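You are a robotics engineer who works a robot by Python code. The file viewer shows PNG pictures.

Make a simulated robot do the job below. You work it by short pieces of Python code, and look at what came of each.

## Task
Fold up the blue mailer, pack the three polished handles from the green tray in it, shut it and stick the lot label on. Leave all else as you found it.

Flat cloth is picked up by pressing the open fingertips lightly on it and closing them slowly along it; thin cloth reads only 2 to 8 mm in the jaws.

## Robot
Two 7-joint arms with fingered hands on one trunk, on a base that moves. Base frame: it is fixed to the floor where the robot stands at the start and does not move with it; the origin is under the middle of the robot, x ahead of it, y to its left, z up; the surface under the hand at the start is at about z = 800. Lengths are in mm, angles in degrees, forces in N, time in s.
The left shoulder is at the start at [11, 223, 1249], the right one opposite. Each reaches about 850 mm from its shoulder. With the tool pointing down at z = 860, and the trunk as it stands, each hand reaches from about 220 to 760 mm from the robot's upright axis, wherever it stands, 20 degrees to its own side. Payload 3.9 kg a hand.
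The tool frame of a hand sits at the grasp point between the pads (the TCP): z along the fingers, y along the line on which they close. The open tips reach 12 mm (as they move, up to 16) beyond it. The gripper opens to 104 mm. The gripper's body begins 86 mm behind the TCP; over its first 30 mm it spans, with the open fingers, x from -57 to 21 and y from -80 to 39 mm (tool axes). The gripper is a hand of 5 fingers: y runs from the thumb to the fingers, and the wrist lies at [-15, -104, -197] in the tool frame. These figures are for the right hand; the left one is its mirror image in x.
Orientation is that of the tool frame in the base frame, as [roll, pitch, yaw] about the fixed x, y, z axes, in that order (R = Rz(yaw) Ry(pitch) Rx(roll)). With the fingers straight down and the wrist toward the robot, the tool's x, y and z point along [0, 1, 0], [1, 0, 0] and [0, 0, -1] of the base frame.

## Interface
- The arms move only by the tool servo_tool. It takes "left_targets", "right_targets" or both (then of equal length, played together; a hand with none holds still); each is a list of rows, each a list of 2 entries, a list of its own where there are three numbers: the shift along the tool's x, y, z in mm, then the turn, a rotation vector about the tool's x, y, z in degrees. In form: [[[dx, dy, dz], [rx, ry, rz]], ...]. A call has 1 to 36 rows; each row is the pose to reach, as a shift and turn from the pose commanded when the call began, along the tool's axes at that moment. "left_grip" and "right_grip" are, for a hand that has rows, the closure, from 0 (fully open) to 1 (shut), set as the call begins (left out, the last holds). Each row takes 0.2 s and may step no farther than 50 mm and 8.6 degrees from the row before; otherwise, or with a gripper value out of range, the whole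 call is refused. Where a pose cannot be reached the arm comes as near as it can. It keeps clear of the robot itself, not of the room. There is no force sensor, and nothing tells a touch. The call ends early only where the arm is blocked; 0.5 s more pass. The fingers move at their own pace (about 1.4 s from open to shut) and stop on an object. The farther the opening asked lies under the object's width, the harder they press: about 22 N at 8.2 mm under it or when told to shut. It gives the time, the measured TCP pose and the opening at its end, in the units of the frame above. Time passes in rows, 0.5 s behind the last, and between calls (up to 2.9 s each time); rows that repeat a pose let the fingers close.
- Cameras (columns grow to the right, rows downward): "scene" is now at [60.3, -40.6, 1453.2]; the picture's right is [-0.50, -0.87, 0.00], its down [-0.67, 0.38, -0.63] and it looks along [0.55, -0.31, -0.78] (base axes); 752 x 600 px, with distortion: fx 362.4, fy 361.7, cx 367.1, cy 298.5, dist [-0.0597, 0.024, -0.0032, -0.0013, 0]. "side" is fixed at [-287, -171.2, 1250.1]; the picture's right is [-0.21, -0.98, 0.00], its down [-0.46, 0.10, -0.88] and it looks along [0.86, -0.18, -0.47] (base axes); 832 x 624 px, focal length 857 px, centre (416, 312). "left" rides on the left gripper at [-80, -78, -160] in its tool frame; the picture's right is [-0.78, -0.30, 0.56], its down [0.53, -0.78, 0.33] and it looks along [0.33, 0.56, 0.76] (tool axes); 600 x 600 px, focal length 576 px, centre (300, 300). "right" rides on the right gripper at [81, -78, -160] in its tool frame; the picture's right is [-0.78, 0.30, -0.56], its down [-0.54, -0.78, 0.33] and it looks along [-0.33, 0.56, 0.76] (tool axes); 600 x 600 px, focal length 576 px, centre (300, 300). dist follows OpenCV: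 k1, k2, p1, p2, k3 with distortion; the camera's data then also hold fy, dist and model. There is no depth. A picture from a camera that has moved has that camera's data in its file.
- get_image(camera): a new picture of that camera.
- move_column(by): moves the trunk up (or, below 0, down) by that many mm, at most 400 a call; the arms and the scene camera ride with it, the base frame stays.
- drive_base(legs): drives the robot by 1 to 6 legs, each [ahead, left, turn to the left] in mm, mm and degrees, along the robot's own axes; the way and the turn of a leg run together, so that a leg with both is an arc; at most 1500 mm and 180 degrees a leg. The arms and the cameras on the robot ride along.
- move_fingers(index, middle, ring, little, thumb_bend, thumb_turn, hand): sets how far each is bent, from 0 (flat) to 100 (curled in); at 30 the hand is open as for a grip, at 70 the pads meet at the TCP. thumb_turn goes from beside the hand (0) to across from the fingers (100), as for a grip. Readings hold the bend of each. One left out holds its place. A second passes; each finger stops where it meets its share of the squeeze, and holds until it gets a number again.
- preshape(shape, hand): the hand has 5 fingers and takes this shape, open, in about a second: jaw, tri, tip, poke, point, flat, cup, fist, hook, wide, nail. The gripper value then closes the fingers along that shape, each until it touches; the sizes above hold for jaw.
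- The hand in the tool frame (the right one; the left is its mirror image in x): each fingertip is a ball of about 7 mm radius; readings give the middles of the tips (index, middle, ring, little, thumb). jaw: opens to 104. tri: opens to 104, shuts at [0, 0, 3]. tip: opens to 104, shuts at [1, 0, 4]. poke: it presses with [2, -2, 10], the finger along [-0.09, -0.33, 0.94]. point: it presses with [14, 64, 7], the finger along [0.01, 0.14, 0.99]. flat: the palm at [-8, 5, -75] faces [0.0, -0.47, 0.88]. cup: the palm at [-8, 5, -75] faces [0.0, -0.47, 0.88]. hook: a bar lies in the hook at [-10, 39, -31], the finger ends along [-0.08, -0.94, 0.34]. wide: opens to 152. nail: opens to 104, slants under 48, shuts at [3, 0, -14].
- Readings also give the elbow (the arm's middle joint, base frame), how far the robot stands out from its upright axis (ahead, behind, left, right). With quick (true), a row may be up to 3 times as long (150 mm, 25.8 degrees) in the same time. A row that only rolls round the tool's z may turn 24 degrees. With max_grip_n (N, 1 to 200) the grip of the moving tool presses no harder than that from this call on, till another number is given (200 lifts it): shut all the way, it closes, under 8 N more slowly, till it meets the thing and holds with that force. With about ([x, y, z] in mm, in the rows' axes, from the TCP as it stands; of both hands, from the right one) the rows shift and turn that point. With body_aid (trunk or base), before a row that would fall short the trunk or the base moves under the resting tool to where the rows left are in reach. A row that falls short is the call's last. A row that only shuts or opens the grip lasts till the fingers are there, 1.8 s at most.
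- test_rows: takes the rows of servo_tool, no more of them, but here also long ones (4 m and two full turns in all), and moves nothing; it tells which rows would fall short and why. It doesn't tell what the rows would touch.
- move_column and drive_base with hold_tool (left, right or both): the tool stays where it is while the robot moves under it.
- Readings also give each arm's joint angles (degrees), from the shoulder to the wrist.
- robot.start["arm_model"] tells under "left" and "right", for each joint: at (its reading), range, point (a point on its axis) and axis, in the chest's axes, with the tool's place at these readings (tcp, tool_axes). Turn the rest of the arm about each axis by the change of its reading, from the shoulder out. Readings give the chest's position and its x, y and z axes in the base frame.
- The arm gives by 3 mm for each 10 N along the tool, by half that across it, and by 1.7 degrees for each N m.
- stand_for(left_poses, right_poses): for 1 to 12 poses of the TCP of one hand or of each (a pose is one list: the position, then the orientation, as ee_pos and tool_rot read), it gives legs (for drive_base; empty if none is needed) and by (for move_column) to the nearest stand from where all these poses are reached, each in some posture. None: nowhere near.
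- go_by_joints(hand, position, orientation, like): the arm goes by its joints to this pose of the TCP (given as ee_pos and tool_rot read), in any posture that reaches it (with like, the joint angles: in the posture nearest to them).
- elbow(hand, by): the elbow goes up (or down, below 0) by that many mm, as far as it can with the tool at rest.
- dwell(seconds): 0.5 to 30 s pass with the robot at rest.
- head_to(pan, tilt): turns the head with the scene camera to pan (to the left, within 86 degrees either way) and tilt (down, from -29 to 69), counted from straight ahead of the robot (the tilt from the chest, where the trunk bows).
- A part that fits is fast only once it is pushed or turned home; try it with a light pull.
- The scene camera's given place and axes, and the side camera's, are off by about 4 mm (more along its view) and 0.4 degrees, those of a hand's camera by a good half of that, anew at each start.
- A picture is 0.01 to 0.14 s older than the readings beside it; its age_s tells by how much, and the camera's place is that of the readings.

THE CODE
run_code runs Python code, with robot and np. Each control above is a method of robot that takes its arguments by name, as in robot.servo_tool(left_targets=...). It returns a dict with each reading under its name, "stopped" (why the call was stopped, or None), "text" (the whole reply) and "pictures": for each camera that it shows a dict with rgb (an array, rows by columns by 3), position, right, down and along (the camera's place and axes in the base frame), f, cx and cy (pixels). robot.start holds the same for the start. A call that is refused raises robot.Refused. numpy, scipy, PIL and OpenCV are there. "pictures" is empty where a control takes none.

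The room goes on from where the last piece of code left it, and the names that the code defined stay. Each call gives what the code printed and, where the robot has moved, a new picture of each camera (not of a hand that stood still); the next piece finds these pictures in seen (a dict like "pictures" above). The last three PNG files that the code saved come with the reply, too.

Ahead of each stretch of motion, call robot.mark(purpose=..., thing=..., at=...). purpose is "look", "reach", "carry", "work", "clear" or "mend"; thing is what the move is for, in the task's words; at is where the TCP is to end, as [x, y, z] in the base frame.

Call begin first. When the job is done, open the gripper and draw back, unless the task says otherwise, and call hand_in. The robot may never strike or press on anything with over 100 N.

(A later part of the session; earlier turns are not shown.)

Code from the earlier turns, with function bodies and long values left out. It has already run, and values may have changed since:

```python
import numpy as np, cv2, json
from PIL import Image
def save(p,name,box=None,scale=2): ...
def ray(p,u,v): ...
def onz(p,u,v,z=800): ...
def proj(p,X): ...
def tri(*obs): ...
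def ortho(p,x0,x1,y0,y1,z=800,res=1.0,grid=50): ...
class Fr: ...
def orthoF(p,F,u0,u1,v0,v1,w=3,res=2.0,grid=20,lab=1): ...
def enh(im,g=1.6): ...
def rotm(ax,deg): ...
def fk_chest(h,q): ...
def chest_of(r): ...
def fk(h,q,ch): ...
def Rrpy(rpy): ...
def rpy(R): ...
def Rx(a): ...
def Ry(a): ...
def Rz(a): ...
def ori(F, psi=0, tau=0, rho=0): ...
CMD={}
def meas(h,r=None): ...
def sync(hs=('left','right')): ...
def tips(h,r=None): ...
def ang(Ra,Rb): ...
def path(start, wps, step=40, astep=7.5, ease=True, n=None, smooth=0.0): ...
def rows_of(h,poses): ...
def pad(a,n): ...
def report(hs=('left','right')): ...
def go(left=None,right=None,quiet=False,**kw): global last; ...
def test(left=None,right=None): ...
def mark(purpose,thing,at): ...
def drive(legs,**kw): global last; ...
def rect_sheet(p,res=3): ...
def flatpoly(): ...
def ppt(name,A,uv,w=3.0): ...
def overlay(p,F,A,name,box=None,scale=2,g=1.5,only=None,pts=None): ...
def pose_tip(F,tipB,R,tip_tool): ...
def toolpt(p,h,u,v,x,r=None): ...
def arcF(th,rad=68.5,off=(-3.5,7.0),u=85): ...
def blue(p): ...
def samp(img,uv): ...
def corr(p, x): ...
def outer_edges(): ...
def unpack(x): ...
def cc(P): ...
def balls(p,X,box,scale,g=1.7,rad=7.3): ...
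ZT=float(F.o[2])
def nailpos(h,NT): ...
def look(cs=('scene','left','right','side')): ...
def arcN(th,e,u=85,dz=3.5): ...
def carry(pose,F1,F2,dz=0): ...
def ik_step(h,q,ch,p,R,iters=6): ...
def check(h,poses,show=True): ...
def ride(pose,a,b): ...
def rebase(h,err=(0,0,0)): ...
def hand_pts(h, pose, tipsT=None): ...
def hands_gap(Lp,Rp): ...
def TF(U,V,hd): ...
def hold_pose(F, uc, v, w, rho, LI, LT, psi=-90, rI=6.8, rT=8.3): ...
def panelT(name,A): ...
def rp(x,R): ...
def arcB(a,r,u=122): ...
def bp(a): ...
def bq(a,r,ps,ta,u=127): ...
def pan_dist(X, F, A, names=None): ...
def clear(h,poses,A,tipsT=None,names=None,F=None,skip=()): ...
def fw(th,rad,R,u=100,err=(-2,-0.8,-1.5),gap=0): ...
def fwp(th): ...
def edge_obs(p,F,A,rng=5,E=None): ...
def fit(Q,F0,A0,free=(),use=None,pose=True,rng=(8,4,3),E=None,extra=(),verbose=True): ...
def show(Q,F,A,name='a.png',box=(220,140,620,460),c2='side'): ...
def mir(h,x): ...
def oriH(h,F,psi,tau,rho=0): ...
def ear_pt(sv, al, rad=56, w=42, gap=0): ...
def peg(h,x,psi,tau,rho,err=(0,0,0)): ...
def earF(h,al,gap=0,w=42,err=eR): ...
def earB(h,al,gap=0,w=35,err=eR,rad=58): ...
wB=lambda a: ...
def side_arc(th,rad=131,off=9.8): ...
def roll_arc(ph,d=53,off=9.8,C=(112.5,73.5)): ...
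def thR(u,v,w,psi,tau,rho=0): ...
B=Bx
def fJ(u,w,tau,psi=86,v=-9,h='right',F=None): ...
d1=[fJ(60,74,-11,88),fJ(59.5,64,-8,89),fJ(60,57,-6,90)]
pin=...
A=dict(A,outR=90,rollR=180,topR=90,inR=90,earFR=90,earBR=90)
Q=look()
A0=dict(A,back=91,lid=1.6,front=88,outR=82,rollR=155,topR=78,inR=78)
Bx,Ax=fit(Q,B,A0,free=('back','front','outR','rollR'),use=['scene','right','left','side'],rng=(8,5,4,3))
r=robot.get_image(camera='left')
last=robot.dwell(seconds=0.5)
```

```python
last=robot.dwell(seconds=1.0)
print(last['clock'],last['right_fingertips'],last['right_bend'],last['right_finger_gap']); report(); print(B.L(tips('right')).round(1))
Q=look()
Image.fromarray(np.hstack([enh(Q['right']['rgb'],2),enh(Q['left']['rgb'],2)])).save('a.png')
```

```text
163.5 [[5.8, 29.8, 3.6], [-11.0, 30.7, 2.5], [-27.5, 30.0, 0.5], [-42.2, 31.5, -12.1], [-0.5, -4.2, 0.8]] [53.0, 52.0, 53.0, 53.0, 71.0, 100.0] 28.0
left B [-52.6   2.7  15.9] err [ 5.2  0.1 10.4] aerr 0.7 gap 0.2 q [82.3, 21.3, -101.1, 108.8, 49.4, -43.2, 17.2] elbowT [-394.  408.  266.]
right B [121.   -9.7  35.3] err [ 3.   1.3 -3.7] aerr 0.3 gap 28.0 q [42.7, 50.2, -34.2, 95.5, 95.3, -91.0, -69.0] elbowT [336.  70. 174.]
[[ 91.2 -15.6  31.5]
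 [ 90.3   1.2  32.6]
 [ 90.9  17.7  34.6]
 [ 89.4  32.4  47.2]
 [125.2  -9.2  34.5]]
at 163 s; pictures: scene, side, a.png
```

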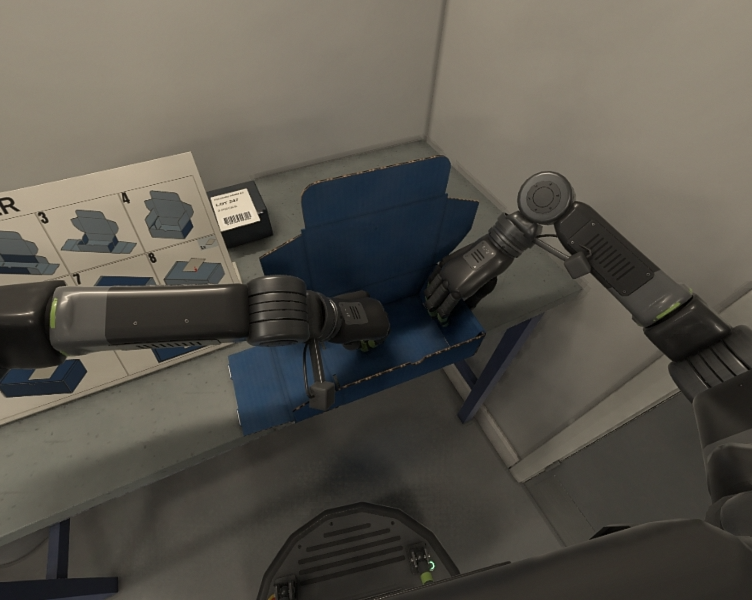

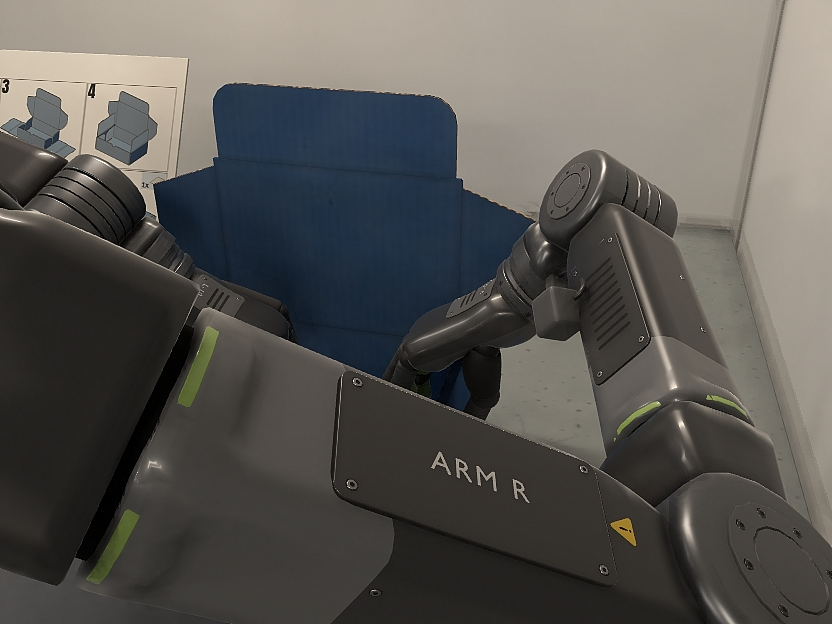

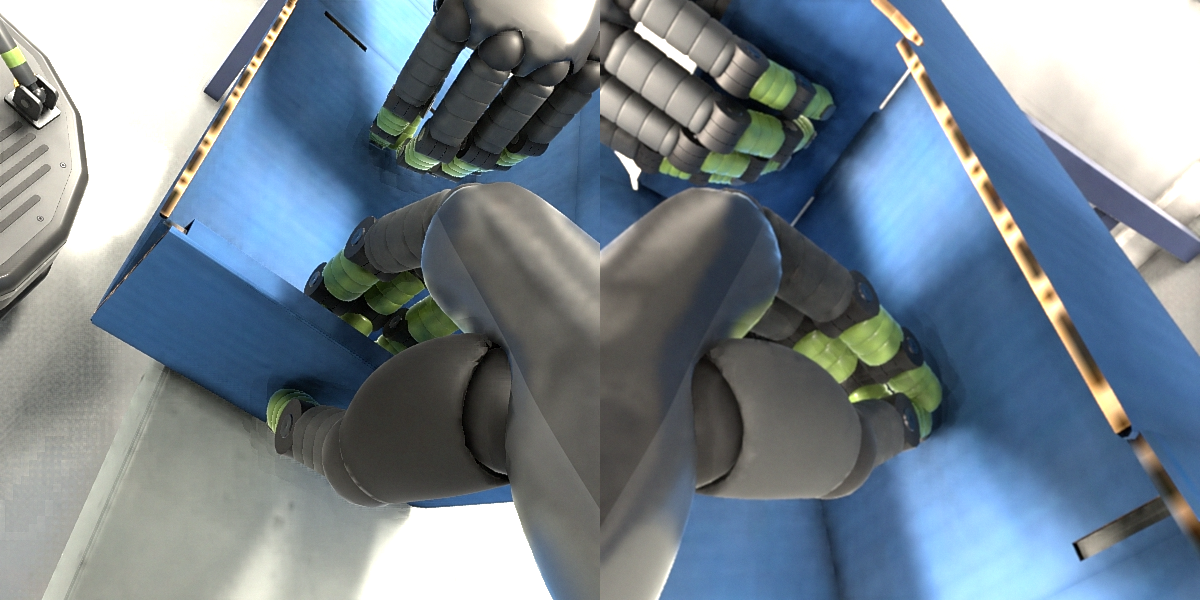

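```python
A0=dict(A,back=91,lid=1.6,front=88,outR=90,rollR=167,topR=90,inR=77); A0.pop('rollR')
Bx,Ax=fit(Q,B,A0,free=('back','front'),use=['scene','right','left','side'],rng=(8,5,4,3))
for uv in [(281,109),(309,72),(193,222),(212,198)]:
    print(Bx.L(onz(Q['left'],*uv,ZT+4)).round(1))
save(enh(Q['left']['rgb'],2.5),'b.png',(130,20,380,270),4)
Image.fromarray(np.hstack([overlay(Q['scene'],Bx,Ax,None,(320,200,560,400),3,2),overlay(Q['right'],Bx,Ax,None,None,1,2,only=['outR','topR','inR','front','floor','slotLa','slotLb']),overlay(Q['left'],Bx,Ax,None,None,1,2,only=['outR','topR','inR','front','floor','slotLb','slotRa','slotRb'])])).save('a.png')
```

```text
shift [-0.16 -3.58 -0.46] {'back': 88.4, 'front': 88.2} {'scene': 116, 'right': 21, 'left': 29, 'side': 49} med 0.56
[ 87.4 -24.4   4. ]
[ 87.7 -45.4   4. ]
[88.3 53.4  4. ]
[87.8 34.8  4. ]
at 163 s; pictures: b.png, a.png
```

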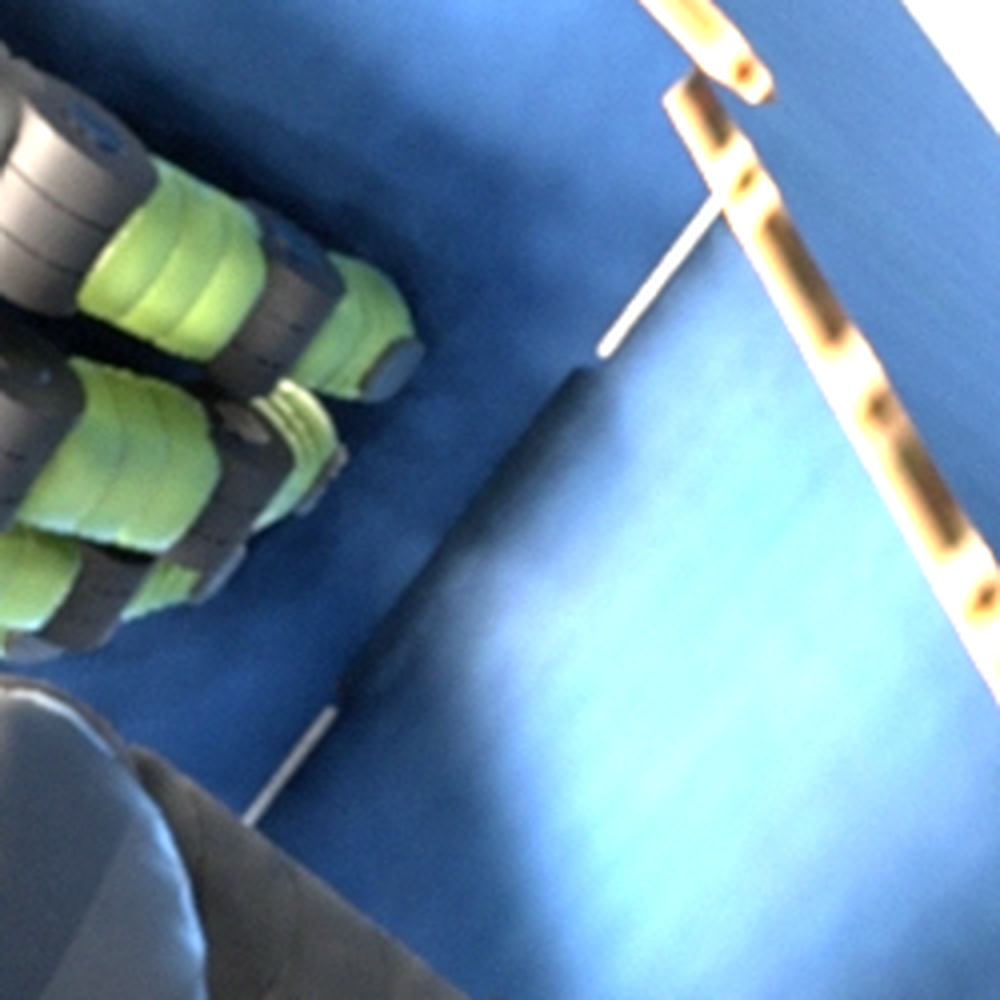

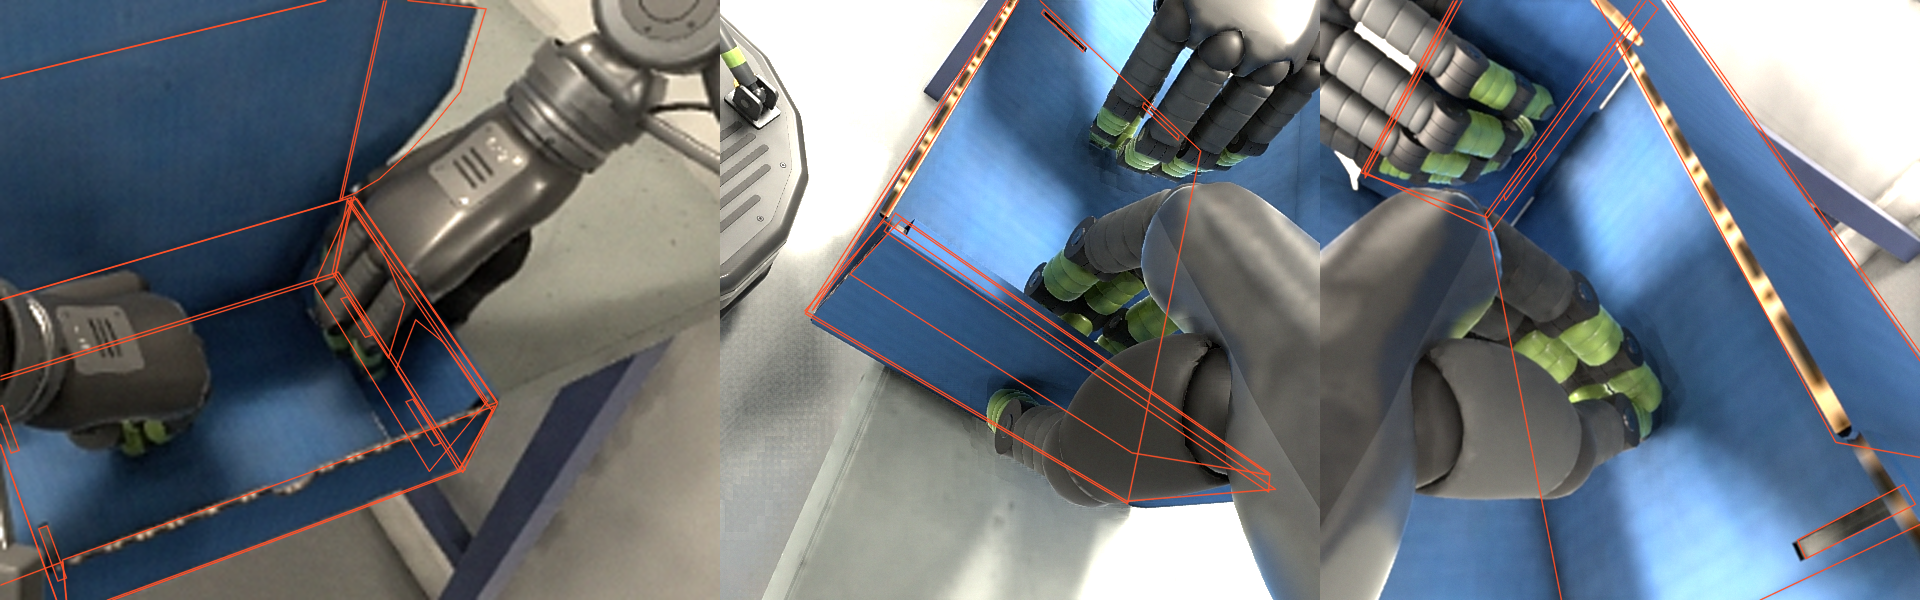

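```python
ps=[(B.W([u,-11,w]),ori(B,90,0)) for u,w in [(118,32),(120,26),(124,24),(128,23),(130,23),(130,23)]]
mark('work','press the right inner wall home',ps[-1][0])
r=go(right=ps)
print(last['clock'],last['right_fingertips'],last['right_bend'],last['right_finger_gap']); report(['left']); print(B.L(tips('right')).round(1))
Q=look()
Image.fromarray(np.hstack([enh(Q['right']['rgb'],2),overlay(Q['left'],B,A,None,None,1,2,only=['floor','slotLb','slotRa','slotRb'])])).save('a.png')
save(enh(Q['left']['rgb'],2.5),'b.png',(130,20,380,270),3)
```

```text
right B [124.   -9.8  32.8] err [-6.   1.2  9.8] aerr 1.6 gap 29.8 q [42.0, 50.4, -33.4, 93.3, 96.8, -90.7, -72.6] elbowT [336.  64. 175.]
165.1 [[6.2, 33.6, 4.1], [-11.6, 34.2, 3.2], [-28.0, 33.3, -0.2], [-43.0, 32.8, -12.3], [0.7, -0.4, -0.4]] [50.0, 50.0, 51.0, 53.0, 76.0, 100.0] 29.8
left B [-54.1   2.4  16.5] err [ 3.7 -0.2 11. ] aerr 1.1 gap 0.2 q [82.2, 21.1, -101.1, 108.5, 49.1, -43.1, 17.2] elbowT [-392.  410.  269.]
[[ 90.4 -16.3  29.4]
 [ 89.7   1.5  30.5]
 [ 90.5  17.8  34.1]
 [ 91.1  32.7  46.4]
 [124.5 -10.5  33.2]]
at 165 s; pictures: scene, right, side, a.png, b.png
```

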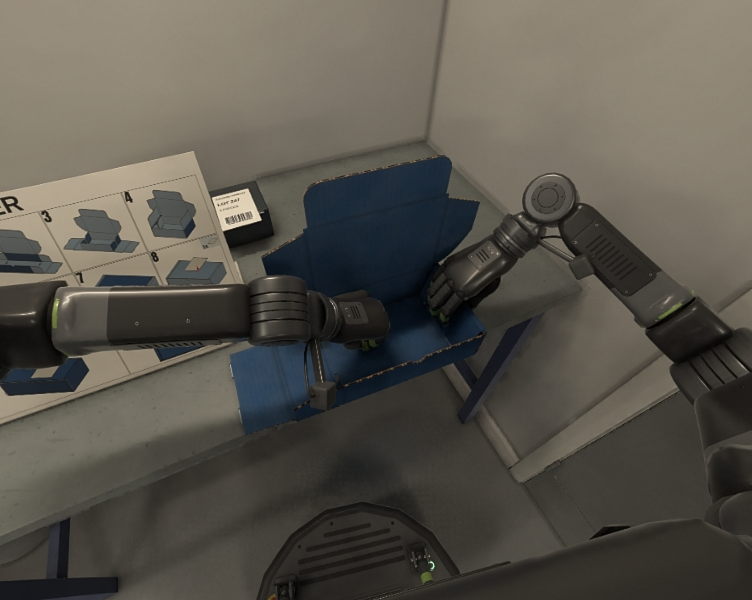

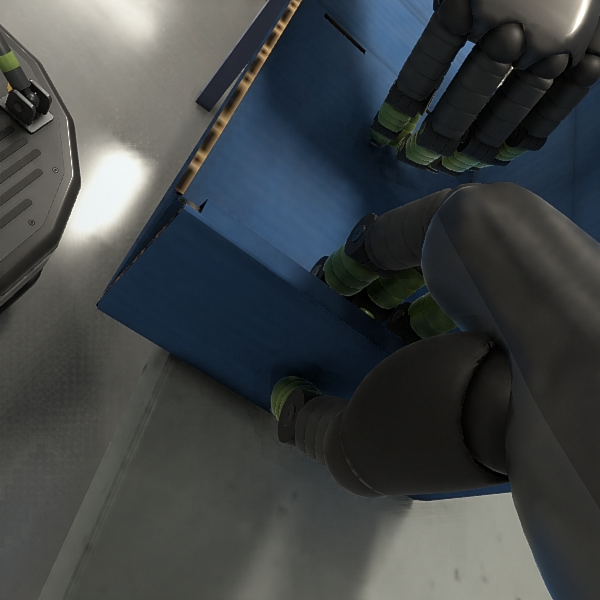

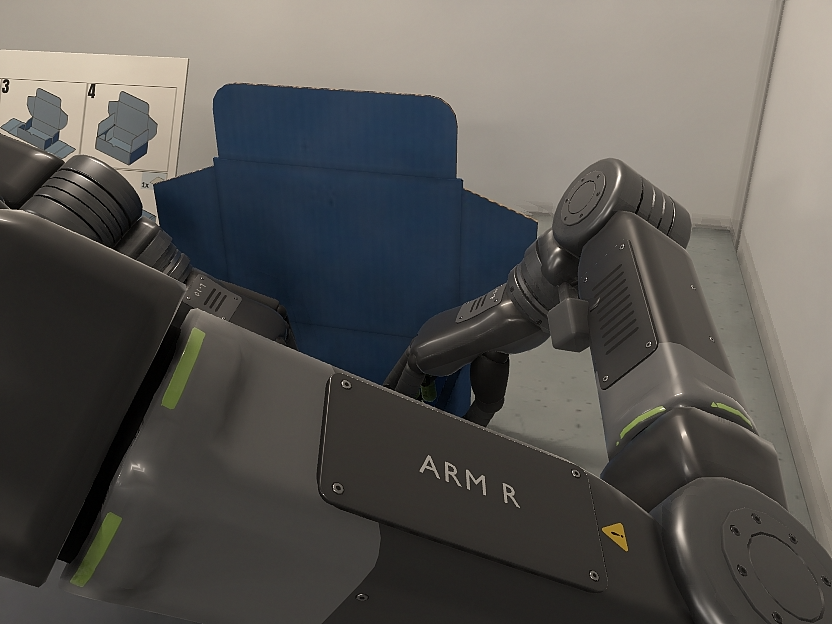

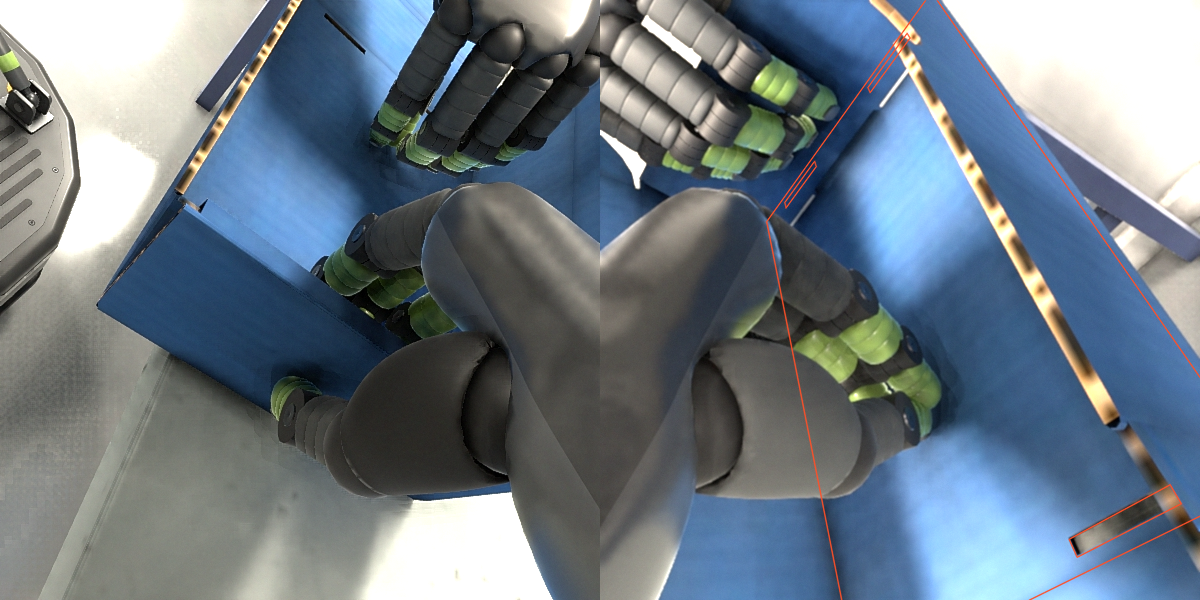

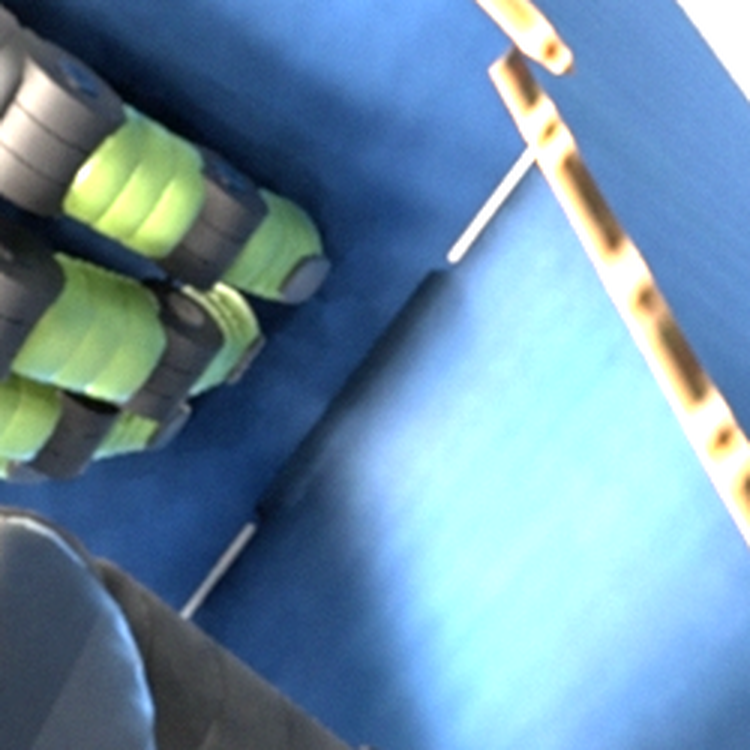

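```python
a=cv2.resize(enh(Q['right']['rgb'],2.5)[170:270,150:250],None,fx=8,fy=8,interpolation=cv2.INTER_CUBIC)
b=cv2.resize(enh(Q['scene']['rgb'],2.5)[270:370,400:500],None,fx=8,fy=8,interpolation=cv2.INTER_CUBIC)
Image.fromarray(np.hstack([a,b])).save('a.png')
print(B.L(Q['right']['position']),B.L(Q['left']['position']),B.L(Q['scene']['position']))
```

```text
[208.52853876 -94.06298156 188.13303133] [-141.58190038 -114.11551011  147.26206877] [-169.6214513  -289.9463891   537.87408235]
at 165 s; pictures: a.png
```

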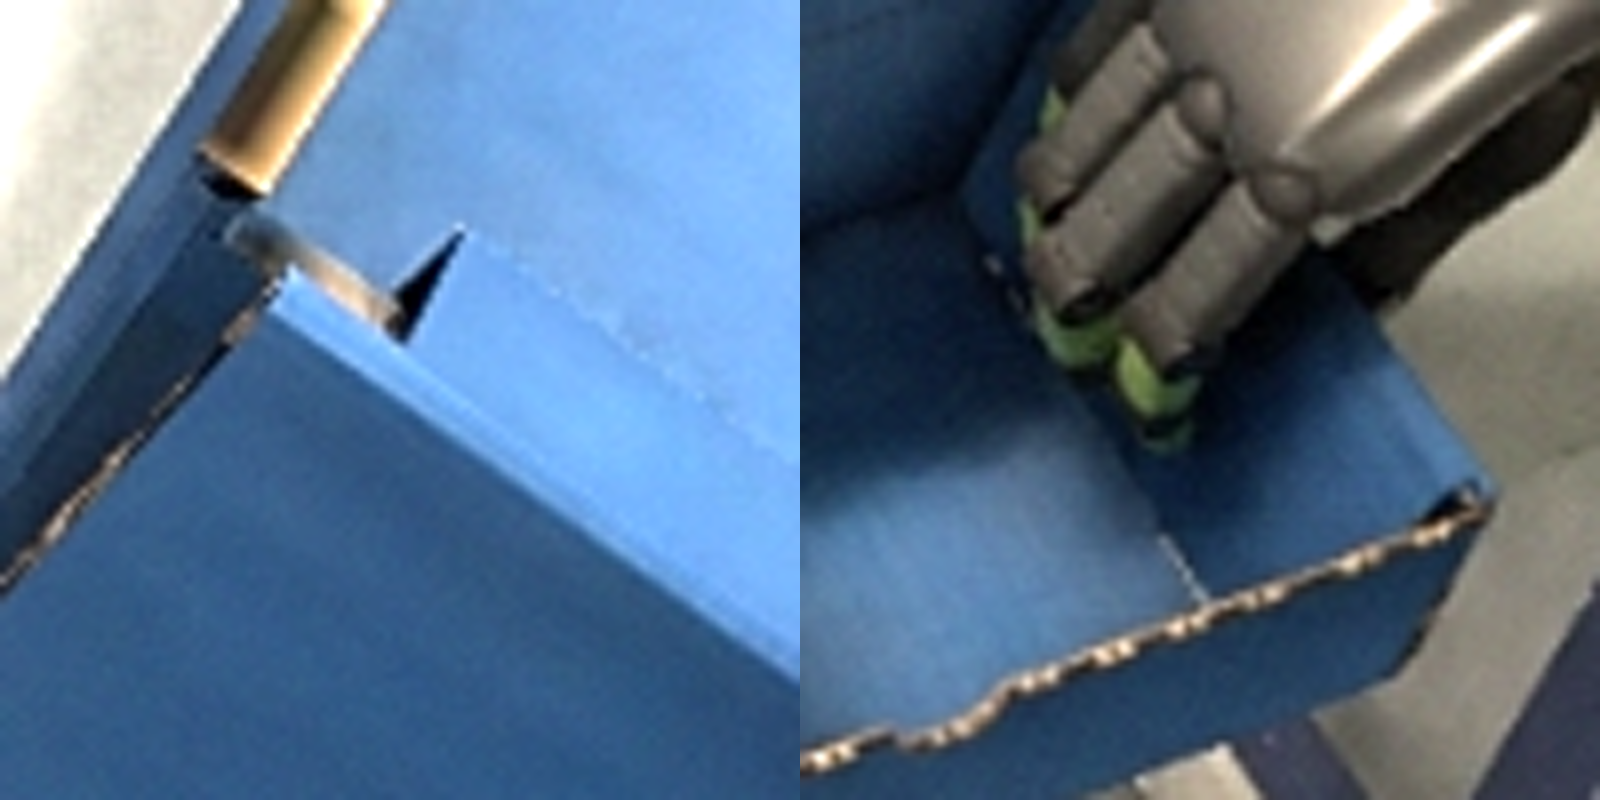

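```python
def tabu(Q):
    im=Q['left']['rgb'].astype(float); g=im.min(2)
    box=(250,40,330,125); sub=g[box[1]:box[3],box[0]:box[2]]
    ys,xs=np.where((sub>0.75*np.percentile(sub,99.5))&(im[box[1]:box[3],box[0]:box[2],2]>=im[box[1]:box[3],box[0]:box[2],0]*0.9))
    X=np.array([B.L(onz(Q['left'],x+box[0],y+box[1],ZT+4)) for x,y in zip(xs,ys)])
    return np.median(X,0).round(1),len(X)
print(tabu(Q))
ps=[(B.W([u,-11,w]),ori(B,90,t)) for u,w,t in [(128,29,-1),(128,34,-3),(130,36,-5),(132,37,-7),(132,37,-7)]]
r=go(right=ps)
print(last['clock'],last['right_fingertips'],last['right_bend'],last['right_finger_gap']); report(['left']); print(B.L(tips('right')).round(1))
Q=look(); print(tabu(Q))
Image.fromarray(np.hstack([enh(Q['right']['rgb'],2),overlay(Q['left'],B,A,None,None,1,2,only=['floor','slotLb','slotRa','slotRb'])])).save('a.png')
```

```text
(array([ 93.2, -40. ,   4. ]), 141)
right B [128.  -10.5  33.7] err [-4.   0.5 -3.3] aerr 0.3 gap 29.2 q [40.3, 50.4, -31.1, 89.8, 101.9, -91.3, -75.9] elbowT [336.  58. 170.]
166.4 [[6.2, 33.6, 4.1], [-11.6, 34.2, 3.2], [-27.9, 34.1, 0.9], [-43.0, 32.8, -12.3], [0.8, 1.4, -0.2]] [50.0, 49.0, 50.0, 53.0, 77.0, 100.0] 29.2
left B [-53.4   2.6  16.6] err [ 4.4  0.  11.1] aerr 1.1 gap 0.2 q [82.3, 21.1, -101.0, 108.7, 49.3, -43.2, 17.3] elbowT [-397.  409.  269.]
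[[ 94.2 -16.8  33.8]
 [ 93.6   1.   34.7]
 [ 93.9  17.3  36.9]
 [ 96.8  32.4  49.8]
 [126.6 -11.3  34.1]]
(array([ 92.8, -41.1,   4. ]), 131)
at 166 s; pictures: scene, right, side, a.png
```

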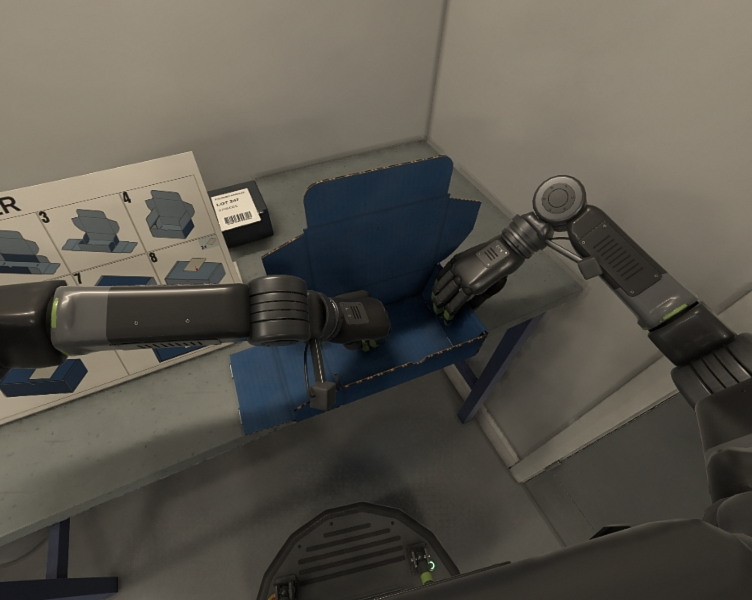

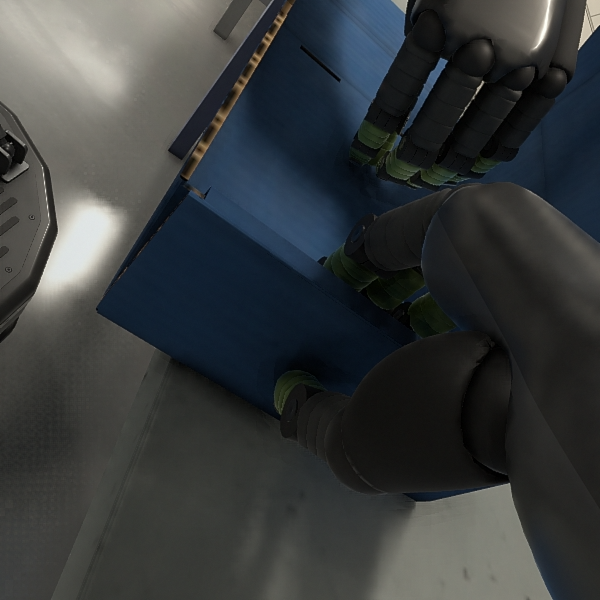

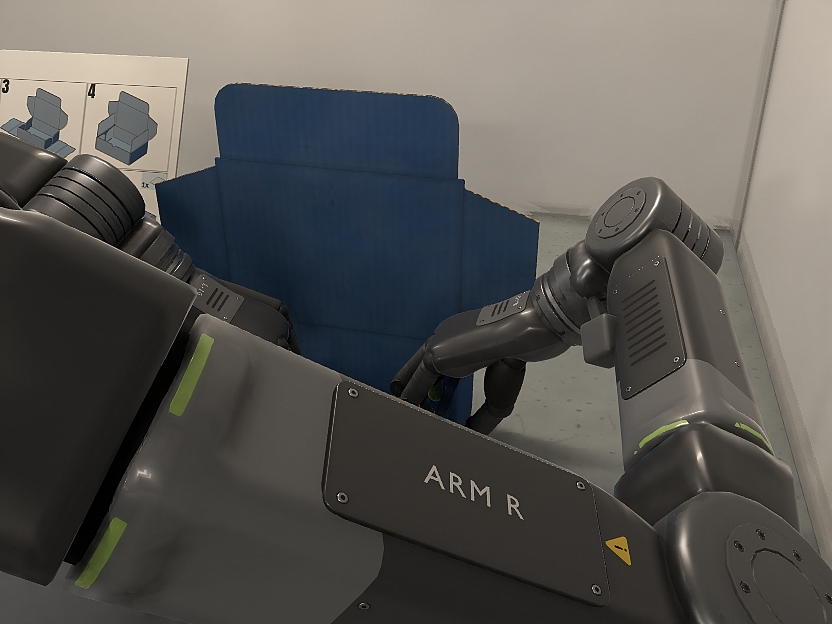

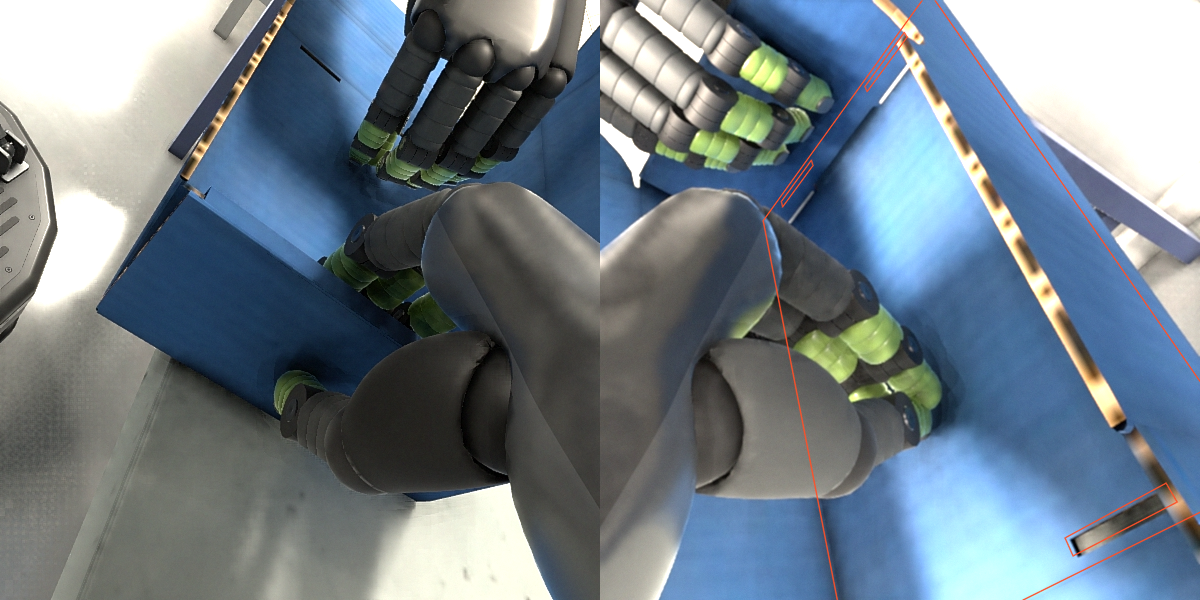

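```python
ps=[(B.W([u,-11,w]),ori(B,90,t)) for u,w,t in [(122,37,-5),(113,34,-3),(108,27,-1),(107,20,0),(107,17.5,0)]]
mark('mend','right inner wall: pinch lower',ps[-1][0])
r=go(right=ps,right_grip=0.6)
print(last['clock'],last['right_fingertips'],last['right_bend'],last['right_finger_gap']); report(['left']); print(B.L(tips('right')).round(1))
Q=look(); print(tabu(Q))
Image.fromarray(np.hstack([enh(Q['right']['rgb'],2),overlay(Q['left'],B,A,None,None,1,2,only=['floor','slotLb','slotRa','slotRb'])])).save('a.png')
```

```text
right B [106.   -8.9  16.4] err [-1.   2.1 -1.1] aerr 0.4 gap 45.9 q [41.0, 48.6, -35.0, 95.1, 93.7, -89.0, -70.0] elbowT [331.  68. 163.]
168.1 [[6.4, 35.0, 3.7], [-11.4, 35.0, 3.1], [-26.6, 35.7, -0.2], [-42.2, 35.3, -11.8], [1.1, -19.1, 2.2]] [48.0, 48.0, 48.0, 50.0, 59.0, 100.0] 45.9
left B [-53.9   2.7  16.3] err [ 3.8  0.1 10.8] aerr 0.9 gap 0.2 q [82.3, 21.1, -101.1, 108.6, 49.3, -43.2, 17.2] elbowT [-397.  409.  269.]
[[ 71.  -15.5  12.7]
 [ 70.9   2.3  13.4]
 [ 70.1  17.5  16.7]
 [ 70.5  33.   28.4]
 [125.1  -9.9  14.1]]
(array([ 86.4, -46.1,   4. ]), 78)
at 168 s; pictures: scene, right, side, a.png
```

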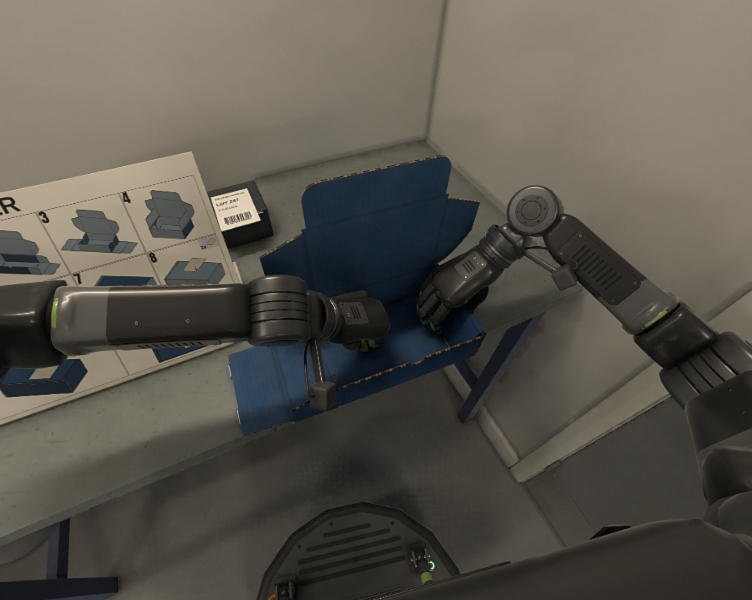

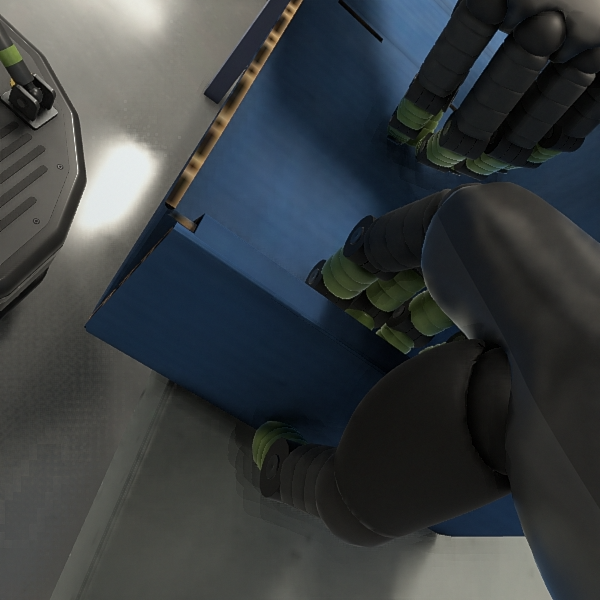

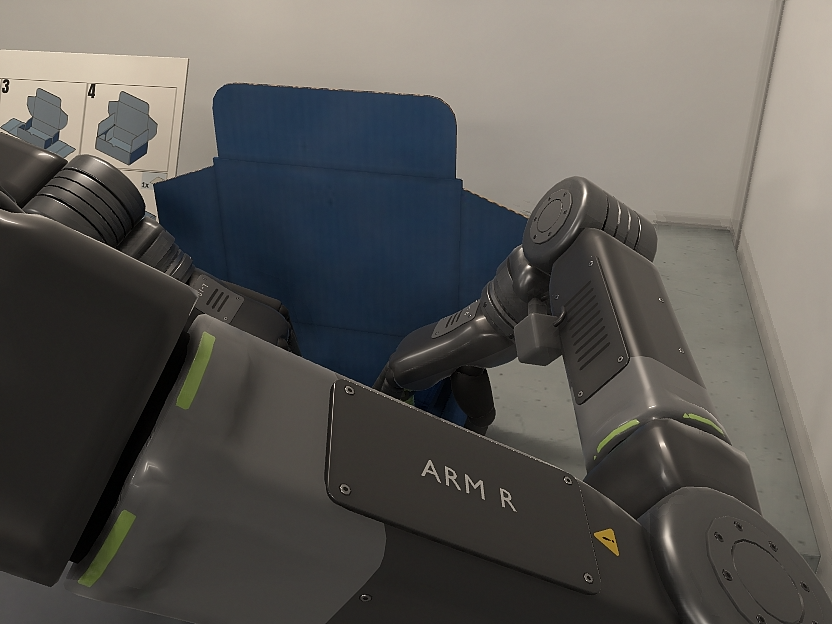

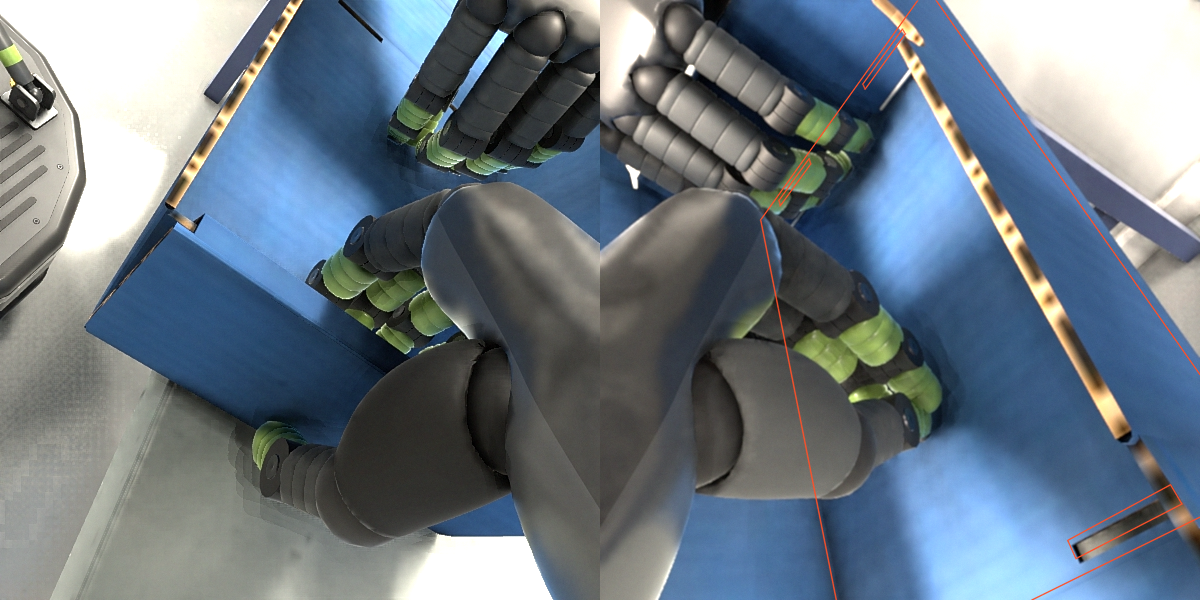

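```python
Lp=[(CMD['left'][0]+[0,0,-2.5],CMD['left'][1]),(CMD['left'][0]+[0,0,-5],CMD['left'][1])]
ps=[(B.W([u,-11,w]),ori(B,90,0)) for u,w in [(108,17),(109,16.5),(110,16.5),(112,16.5),(114,16.5),(117,16.5),(120,17),(123,17.5),(125,18),(125,18)]]
mark('work','press the right inner wall home',ps[-1][0])
r=go(left=Lp,right=ps,right_grip=1.0)
print(last['clock'],last['right_fingertips'],last['right_bend'],last['right_finger_gap']); print(B.L(tips('right')).round(1))
Q=look(); print(tabu(Q))
Image.fromarray(np.hstack([enh(Q['right']['rgb'],2),overlay(Q['left'],B,A,None,None,1,2,only=['floor','slotLb','slotRa','slotRb'])])).save('a.png')
```

```text
left B [-54.1   2.9  17.3] err [ 3.7  0.3 16.8] aerr 1.1 gap 0.2 q [82.1, 21.0, -101.0, 108.5, 49.0, -43.1, 17.3] elbowT [-393.  407.  267.]
right B [119.  -10.2  14.8] err [-6.   0.8 -3.2] aerr 0.8 gap 25.8 q [40.6, 49.6, -34.2, 93.3, 94.9, -89.5, -72.5] elbowT [332.  63. 168.]
170.5 [[5.9, 24.2, 3.1], [-10.6, 23.3, 3.0], [-28.1, 22.8, -0.1], [-41.3, 22.6, -12.0], [1.1, -4.8, -0.4]] [58.0, 58.0, 58.0, 60.0, 79.0, 100.0] 25.8
[[ 94.8 -16.2  12. ]
 [ 95.6   0.3  12.1]
 [ 96.   17.8  15.2]
 [ 96.3  30.9  27.1]
 [123.9 -11.2  15.1]]
(array([ 78.8, -49. ,   4. ]), 47)
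at 172 s; pictures: scene, right, side, a.png
```

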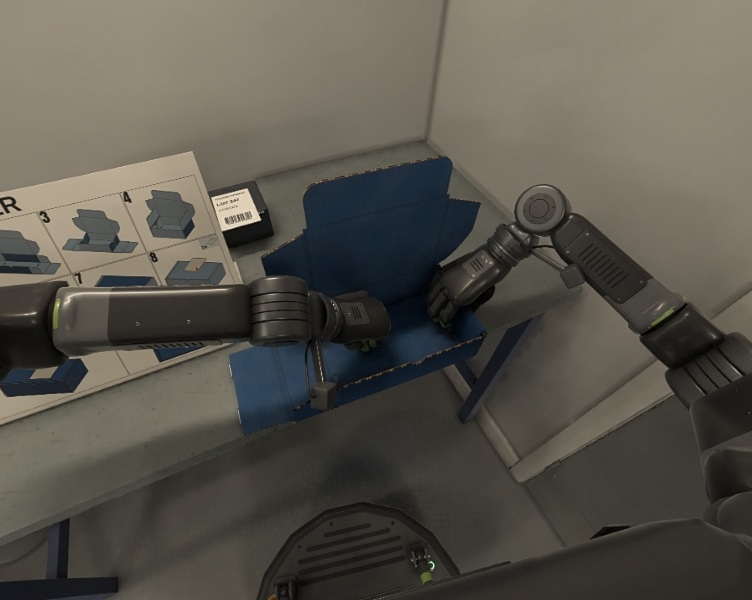

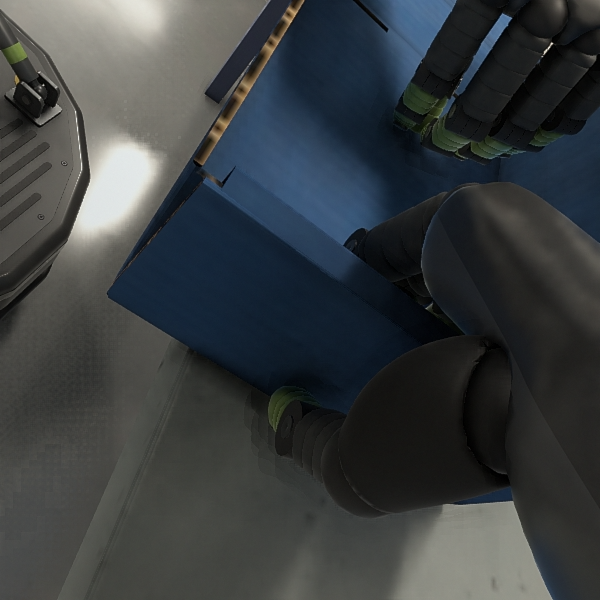

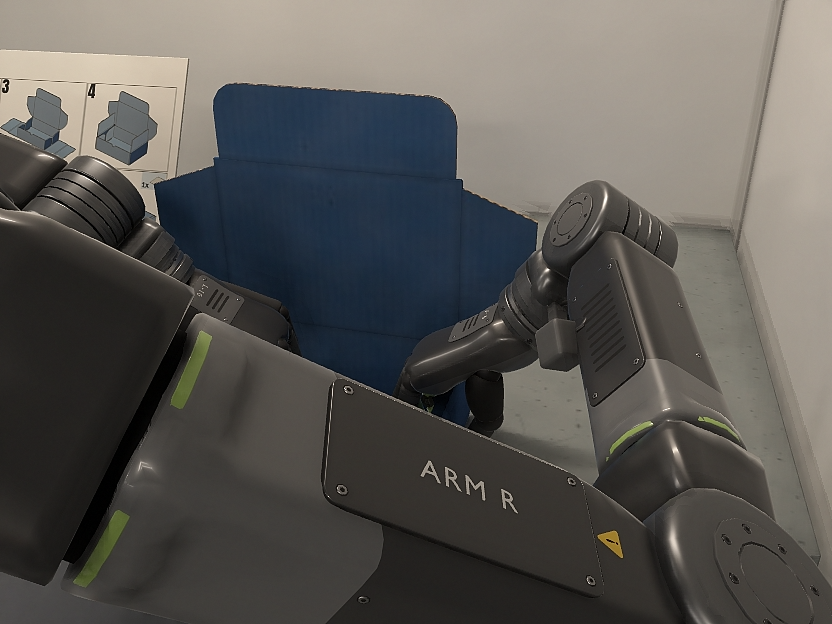

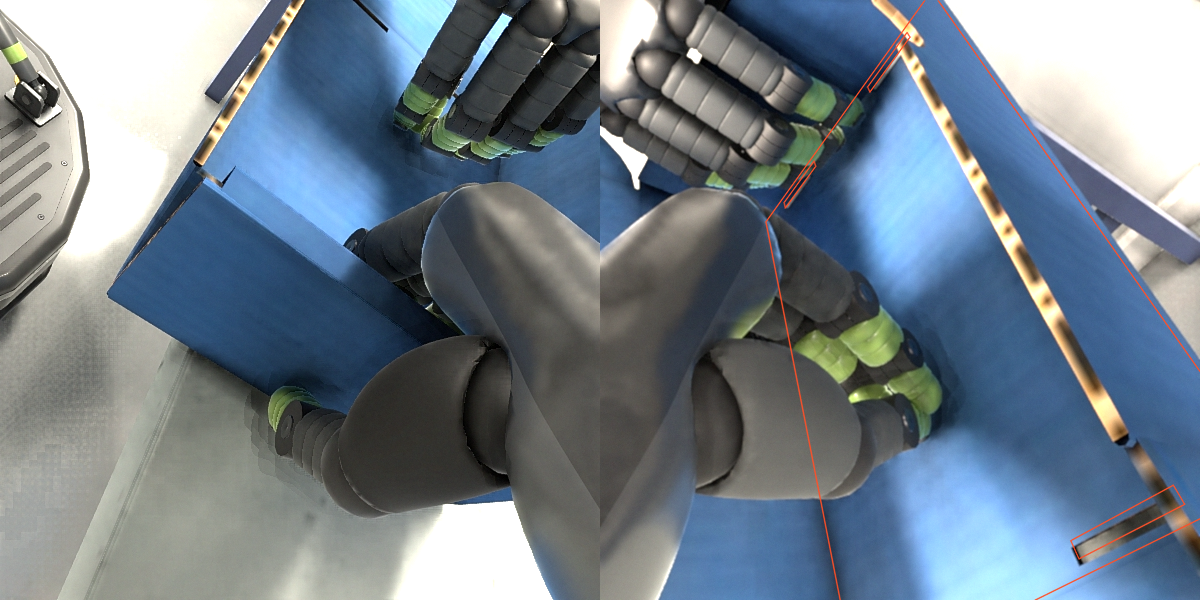

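```python
a=cv2.resize(enh(Q['left']['rgb'],3)[20:130,230:340],None,fx=7,fy=7,interpolation=cv2.INTER_CUBIC)
b=cv2.resize(enh(Q['scene']['rgb'],2.5)[265:375,395:505],None,fx=7,fy=7,interpolation=cv2.INTER_CUBIC)
Image.fromarray(np.hstack([a,b])).save('a.png')
```

```text
at 172 s; pictures: a.png
```

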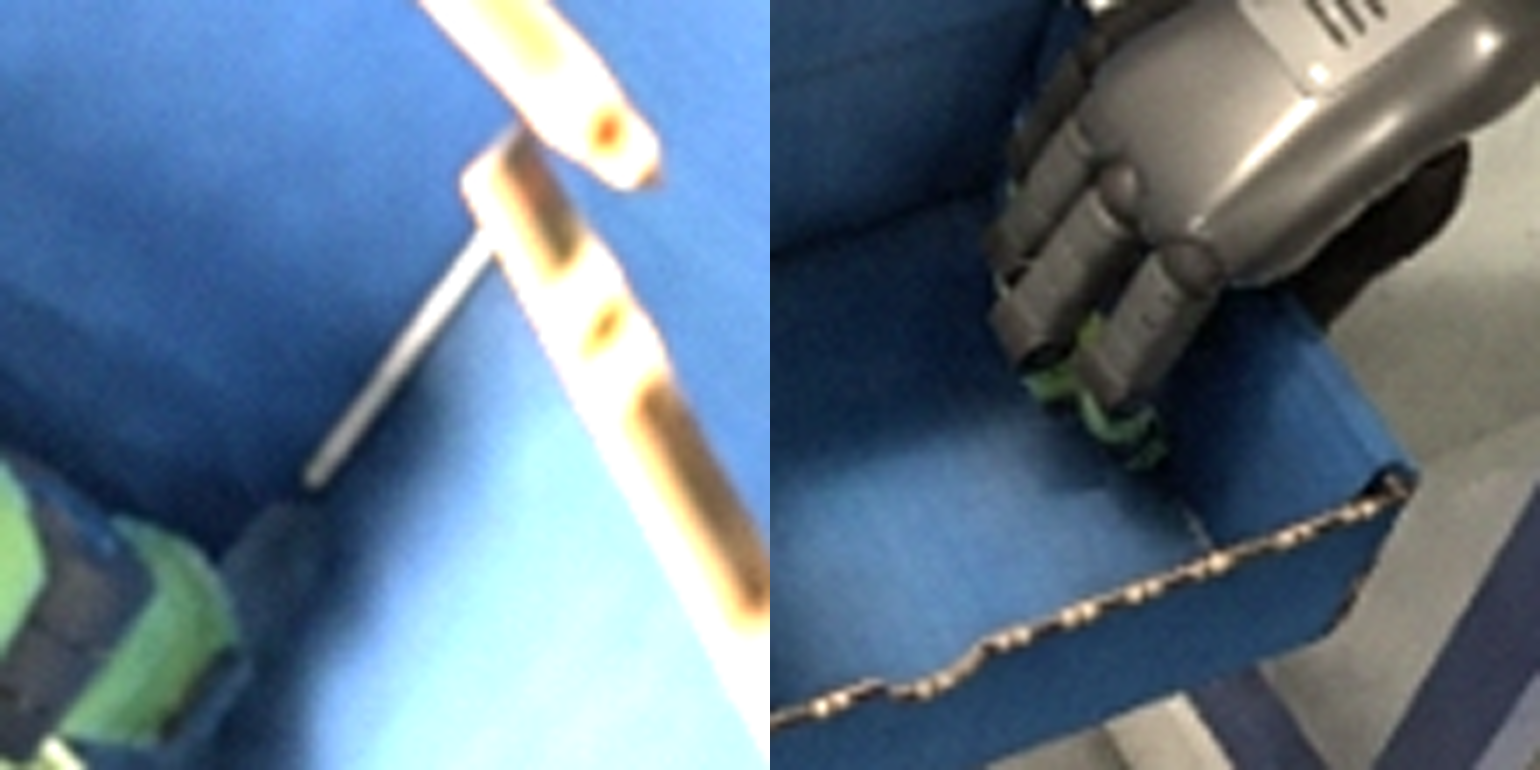

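```python
print(B.L(onz(Q['left'],230+400/7,20+360/7,ZT+4)))
ps=[(B.W([u,-11,w]),ori(B,90,0)) for u,w in [(127,18),(129,18),(131,18.5),(133,18.5),(133,18.5)]]
r=go(right=ps)
print(last['clock'],last['right_fingertips'],last['right_bend'],last['right_finger_gap']); print(B.L(tips('right')).round(1)); report(['left'])
Q=look()
a=cv2.resize(enh(Q['left']['rgb'],3)[20:130,230:340],None,fx=7,fy=7,interpolation=cv2.INTER_CUBIC)
b=cv2.resize(enh(Q['scene']['rgb'],2.5)[265:375,395:505],None,fx=7,fy=7,interpolation=cv2.INTER_CUBIC)
Image.fromarray(np.hstack([a,b])).save('a.png')
```

```text
[106.25941747 -39.13612151   4.        ]
right B [126.9 -11.2  14.6] err [-6.1 -0.2 -3.9] aerr 0.8 gap 17.0 q [40.9, 49.9, -34.1, 92.3, 95.3, -90.2, -73.6] elbowT [336.  63. 168.]
173.3 [[6.1, 19.3, 2.9], [-10.7, 19.5, 2.2], [-28.3, 19.1, 0.0], [-40.6, 18.5, -11.5], [1.2, 0.1, 0.3]] [62.0, 62.0, 61.0, 63.0, 76.0, 100.0] 17.0
[[107.6 -17.5  11.9]
 [107.2  -0.7  12.5]
 [107.5  16.9  14.7]
 [108.   29.2  26.2]
 [126.8 -12.4  14.3]]
left B [-53.4   2.7  17.5] err [ 4.4  0.1 17. ] aerr 1.4 gap 0.2 q [82.0, 20.9, -101.0, 108.4, 48.9, -42.9, 17.3] elbowT [-395.  404.  265.]
at 173 s; pictures: scene, right, side, a.png
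```

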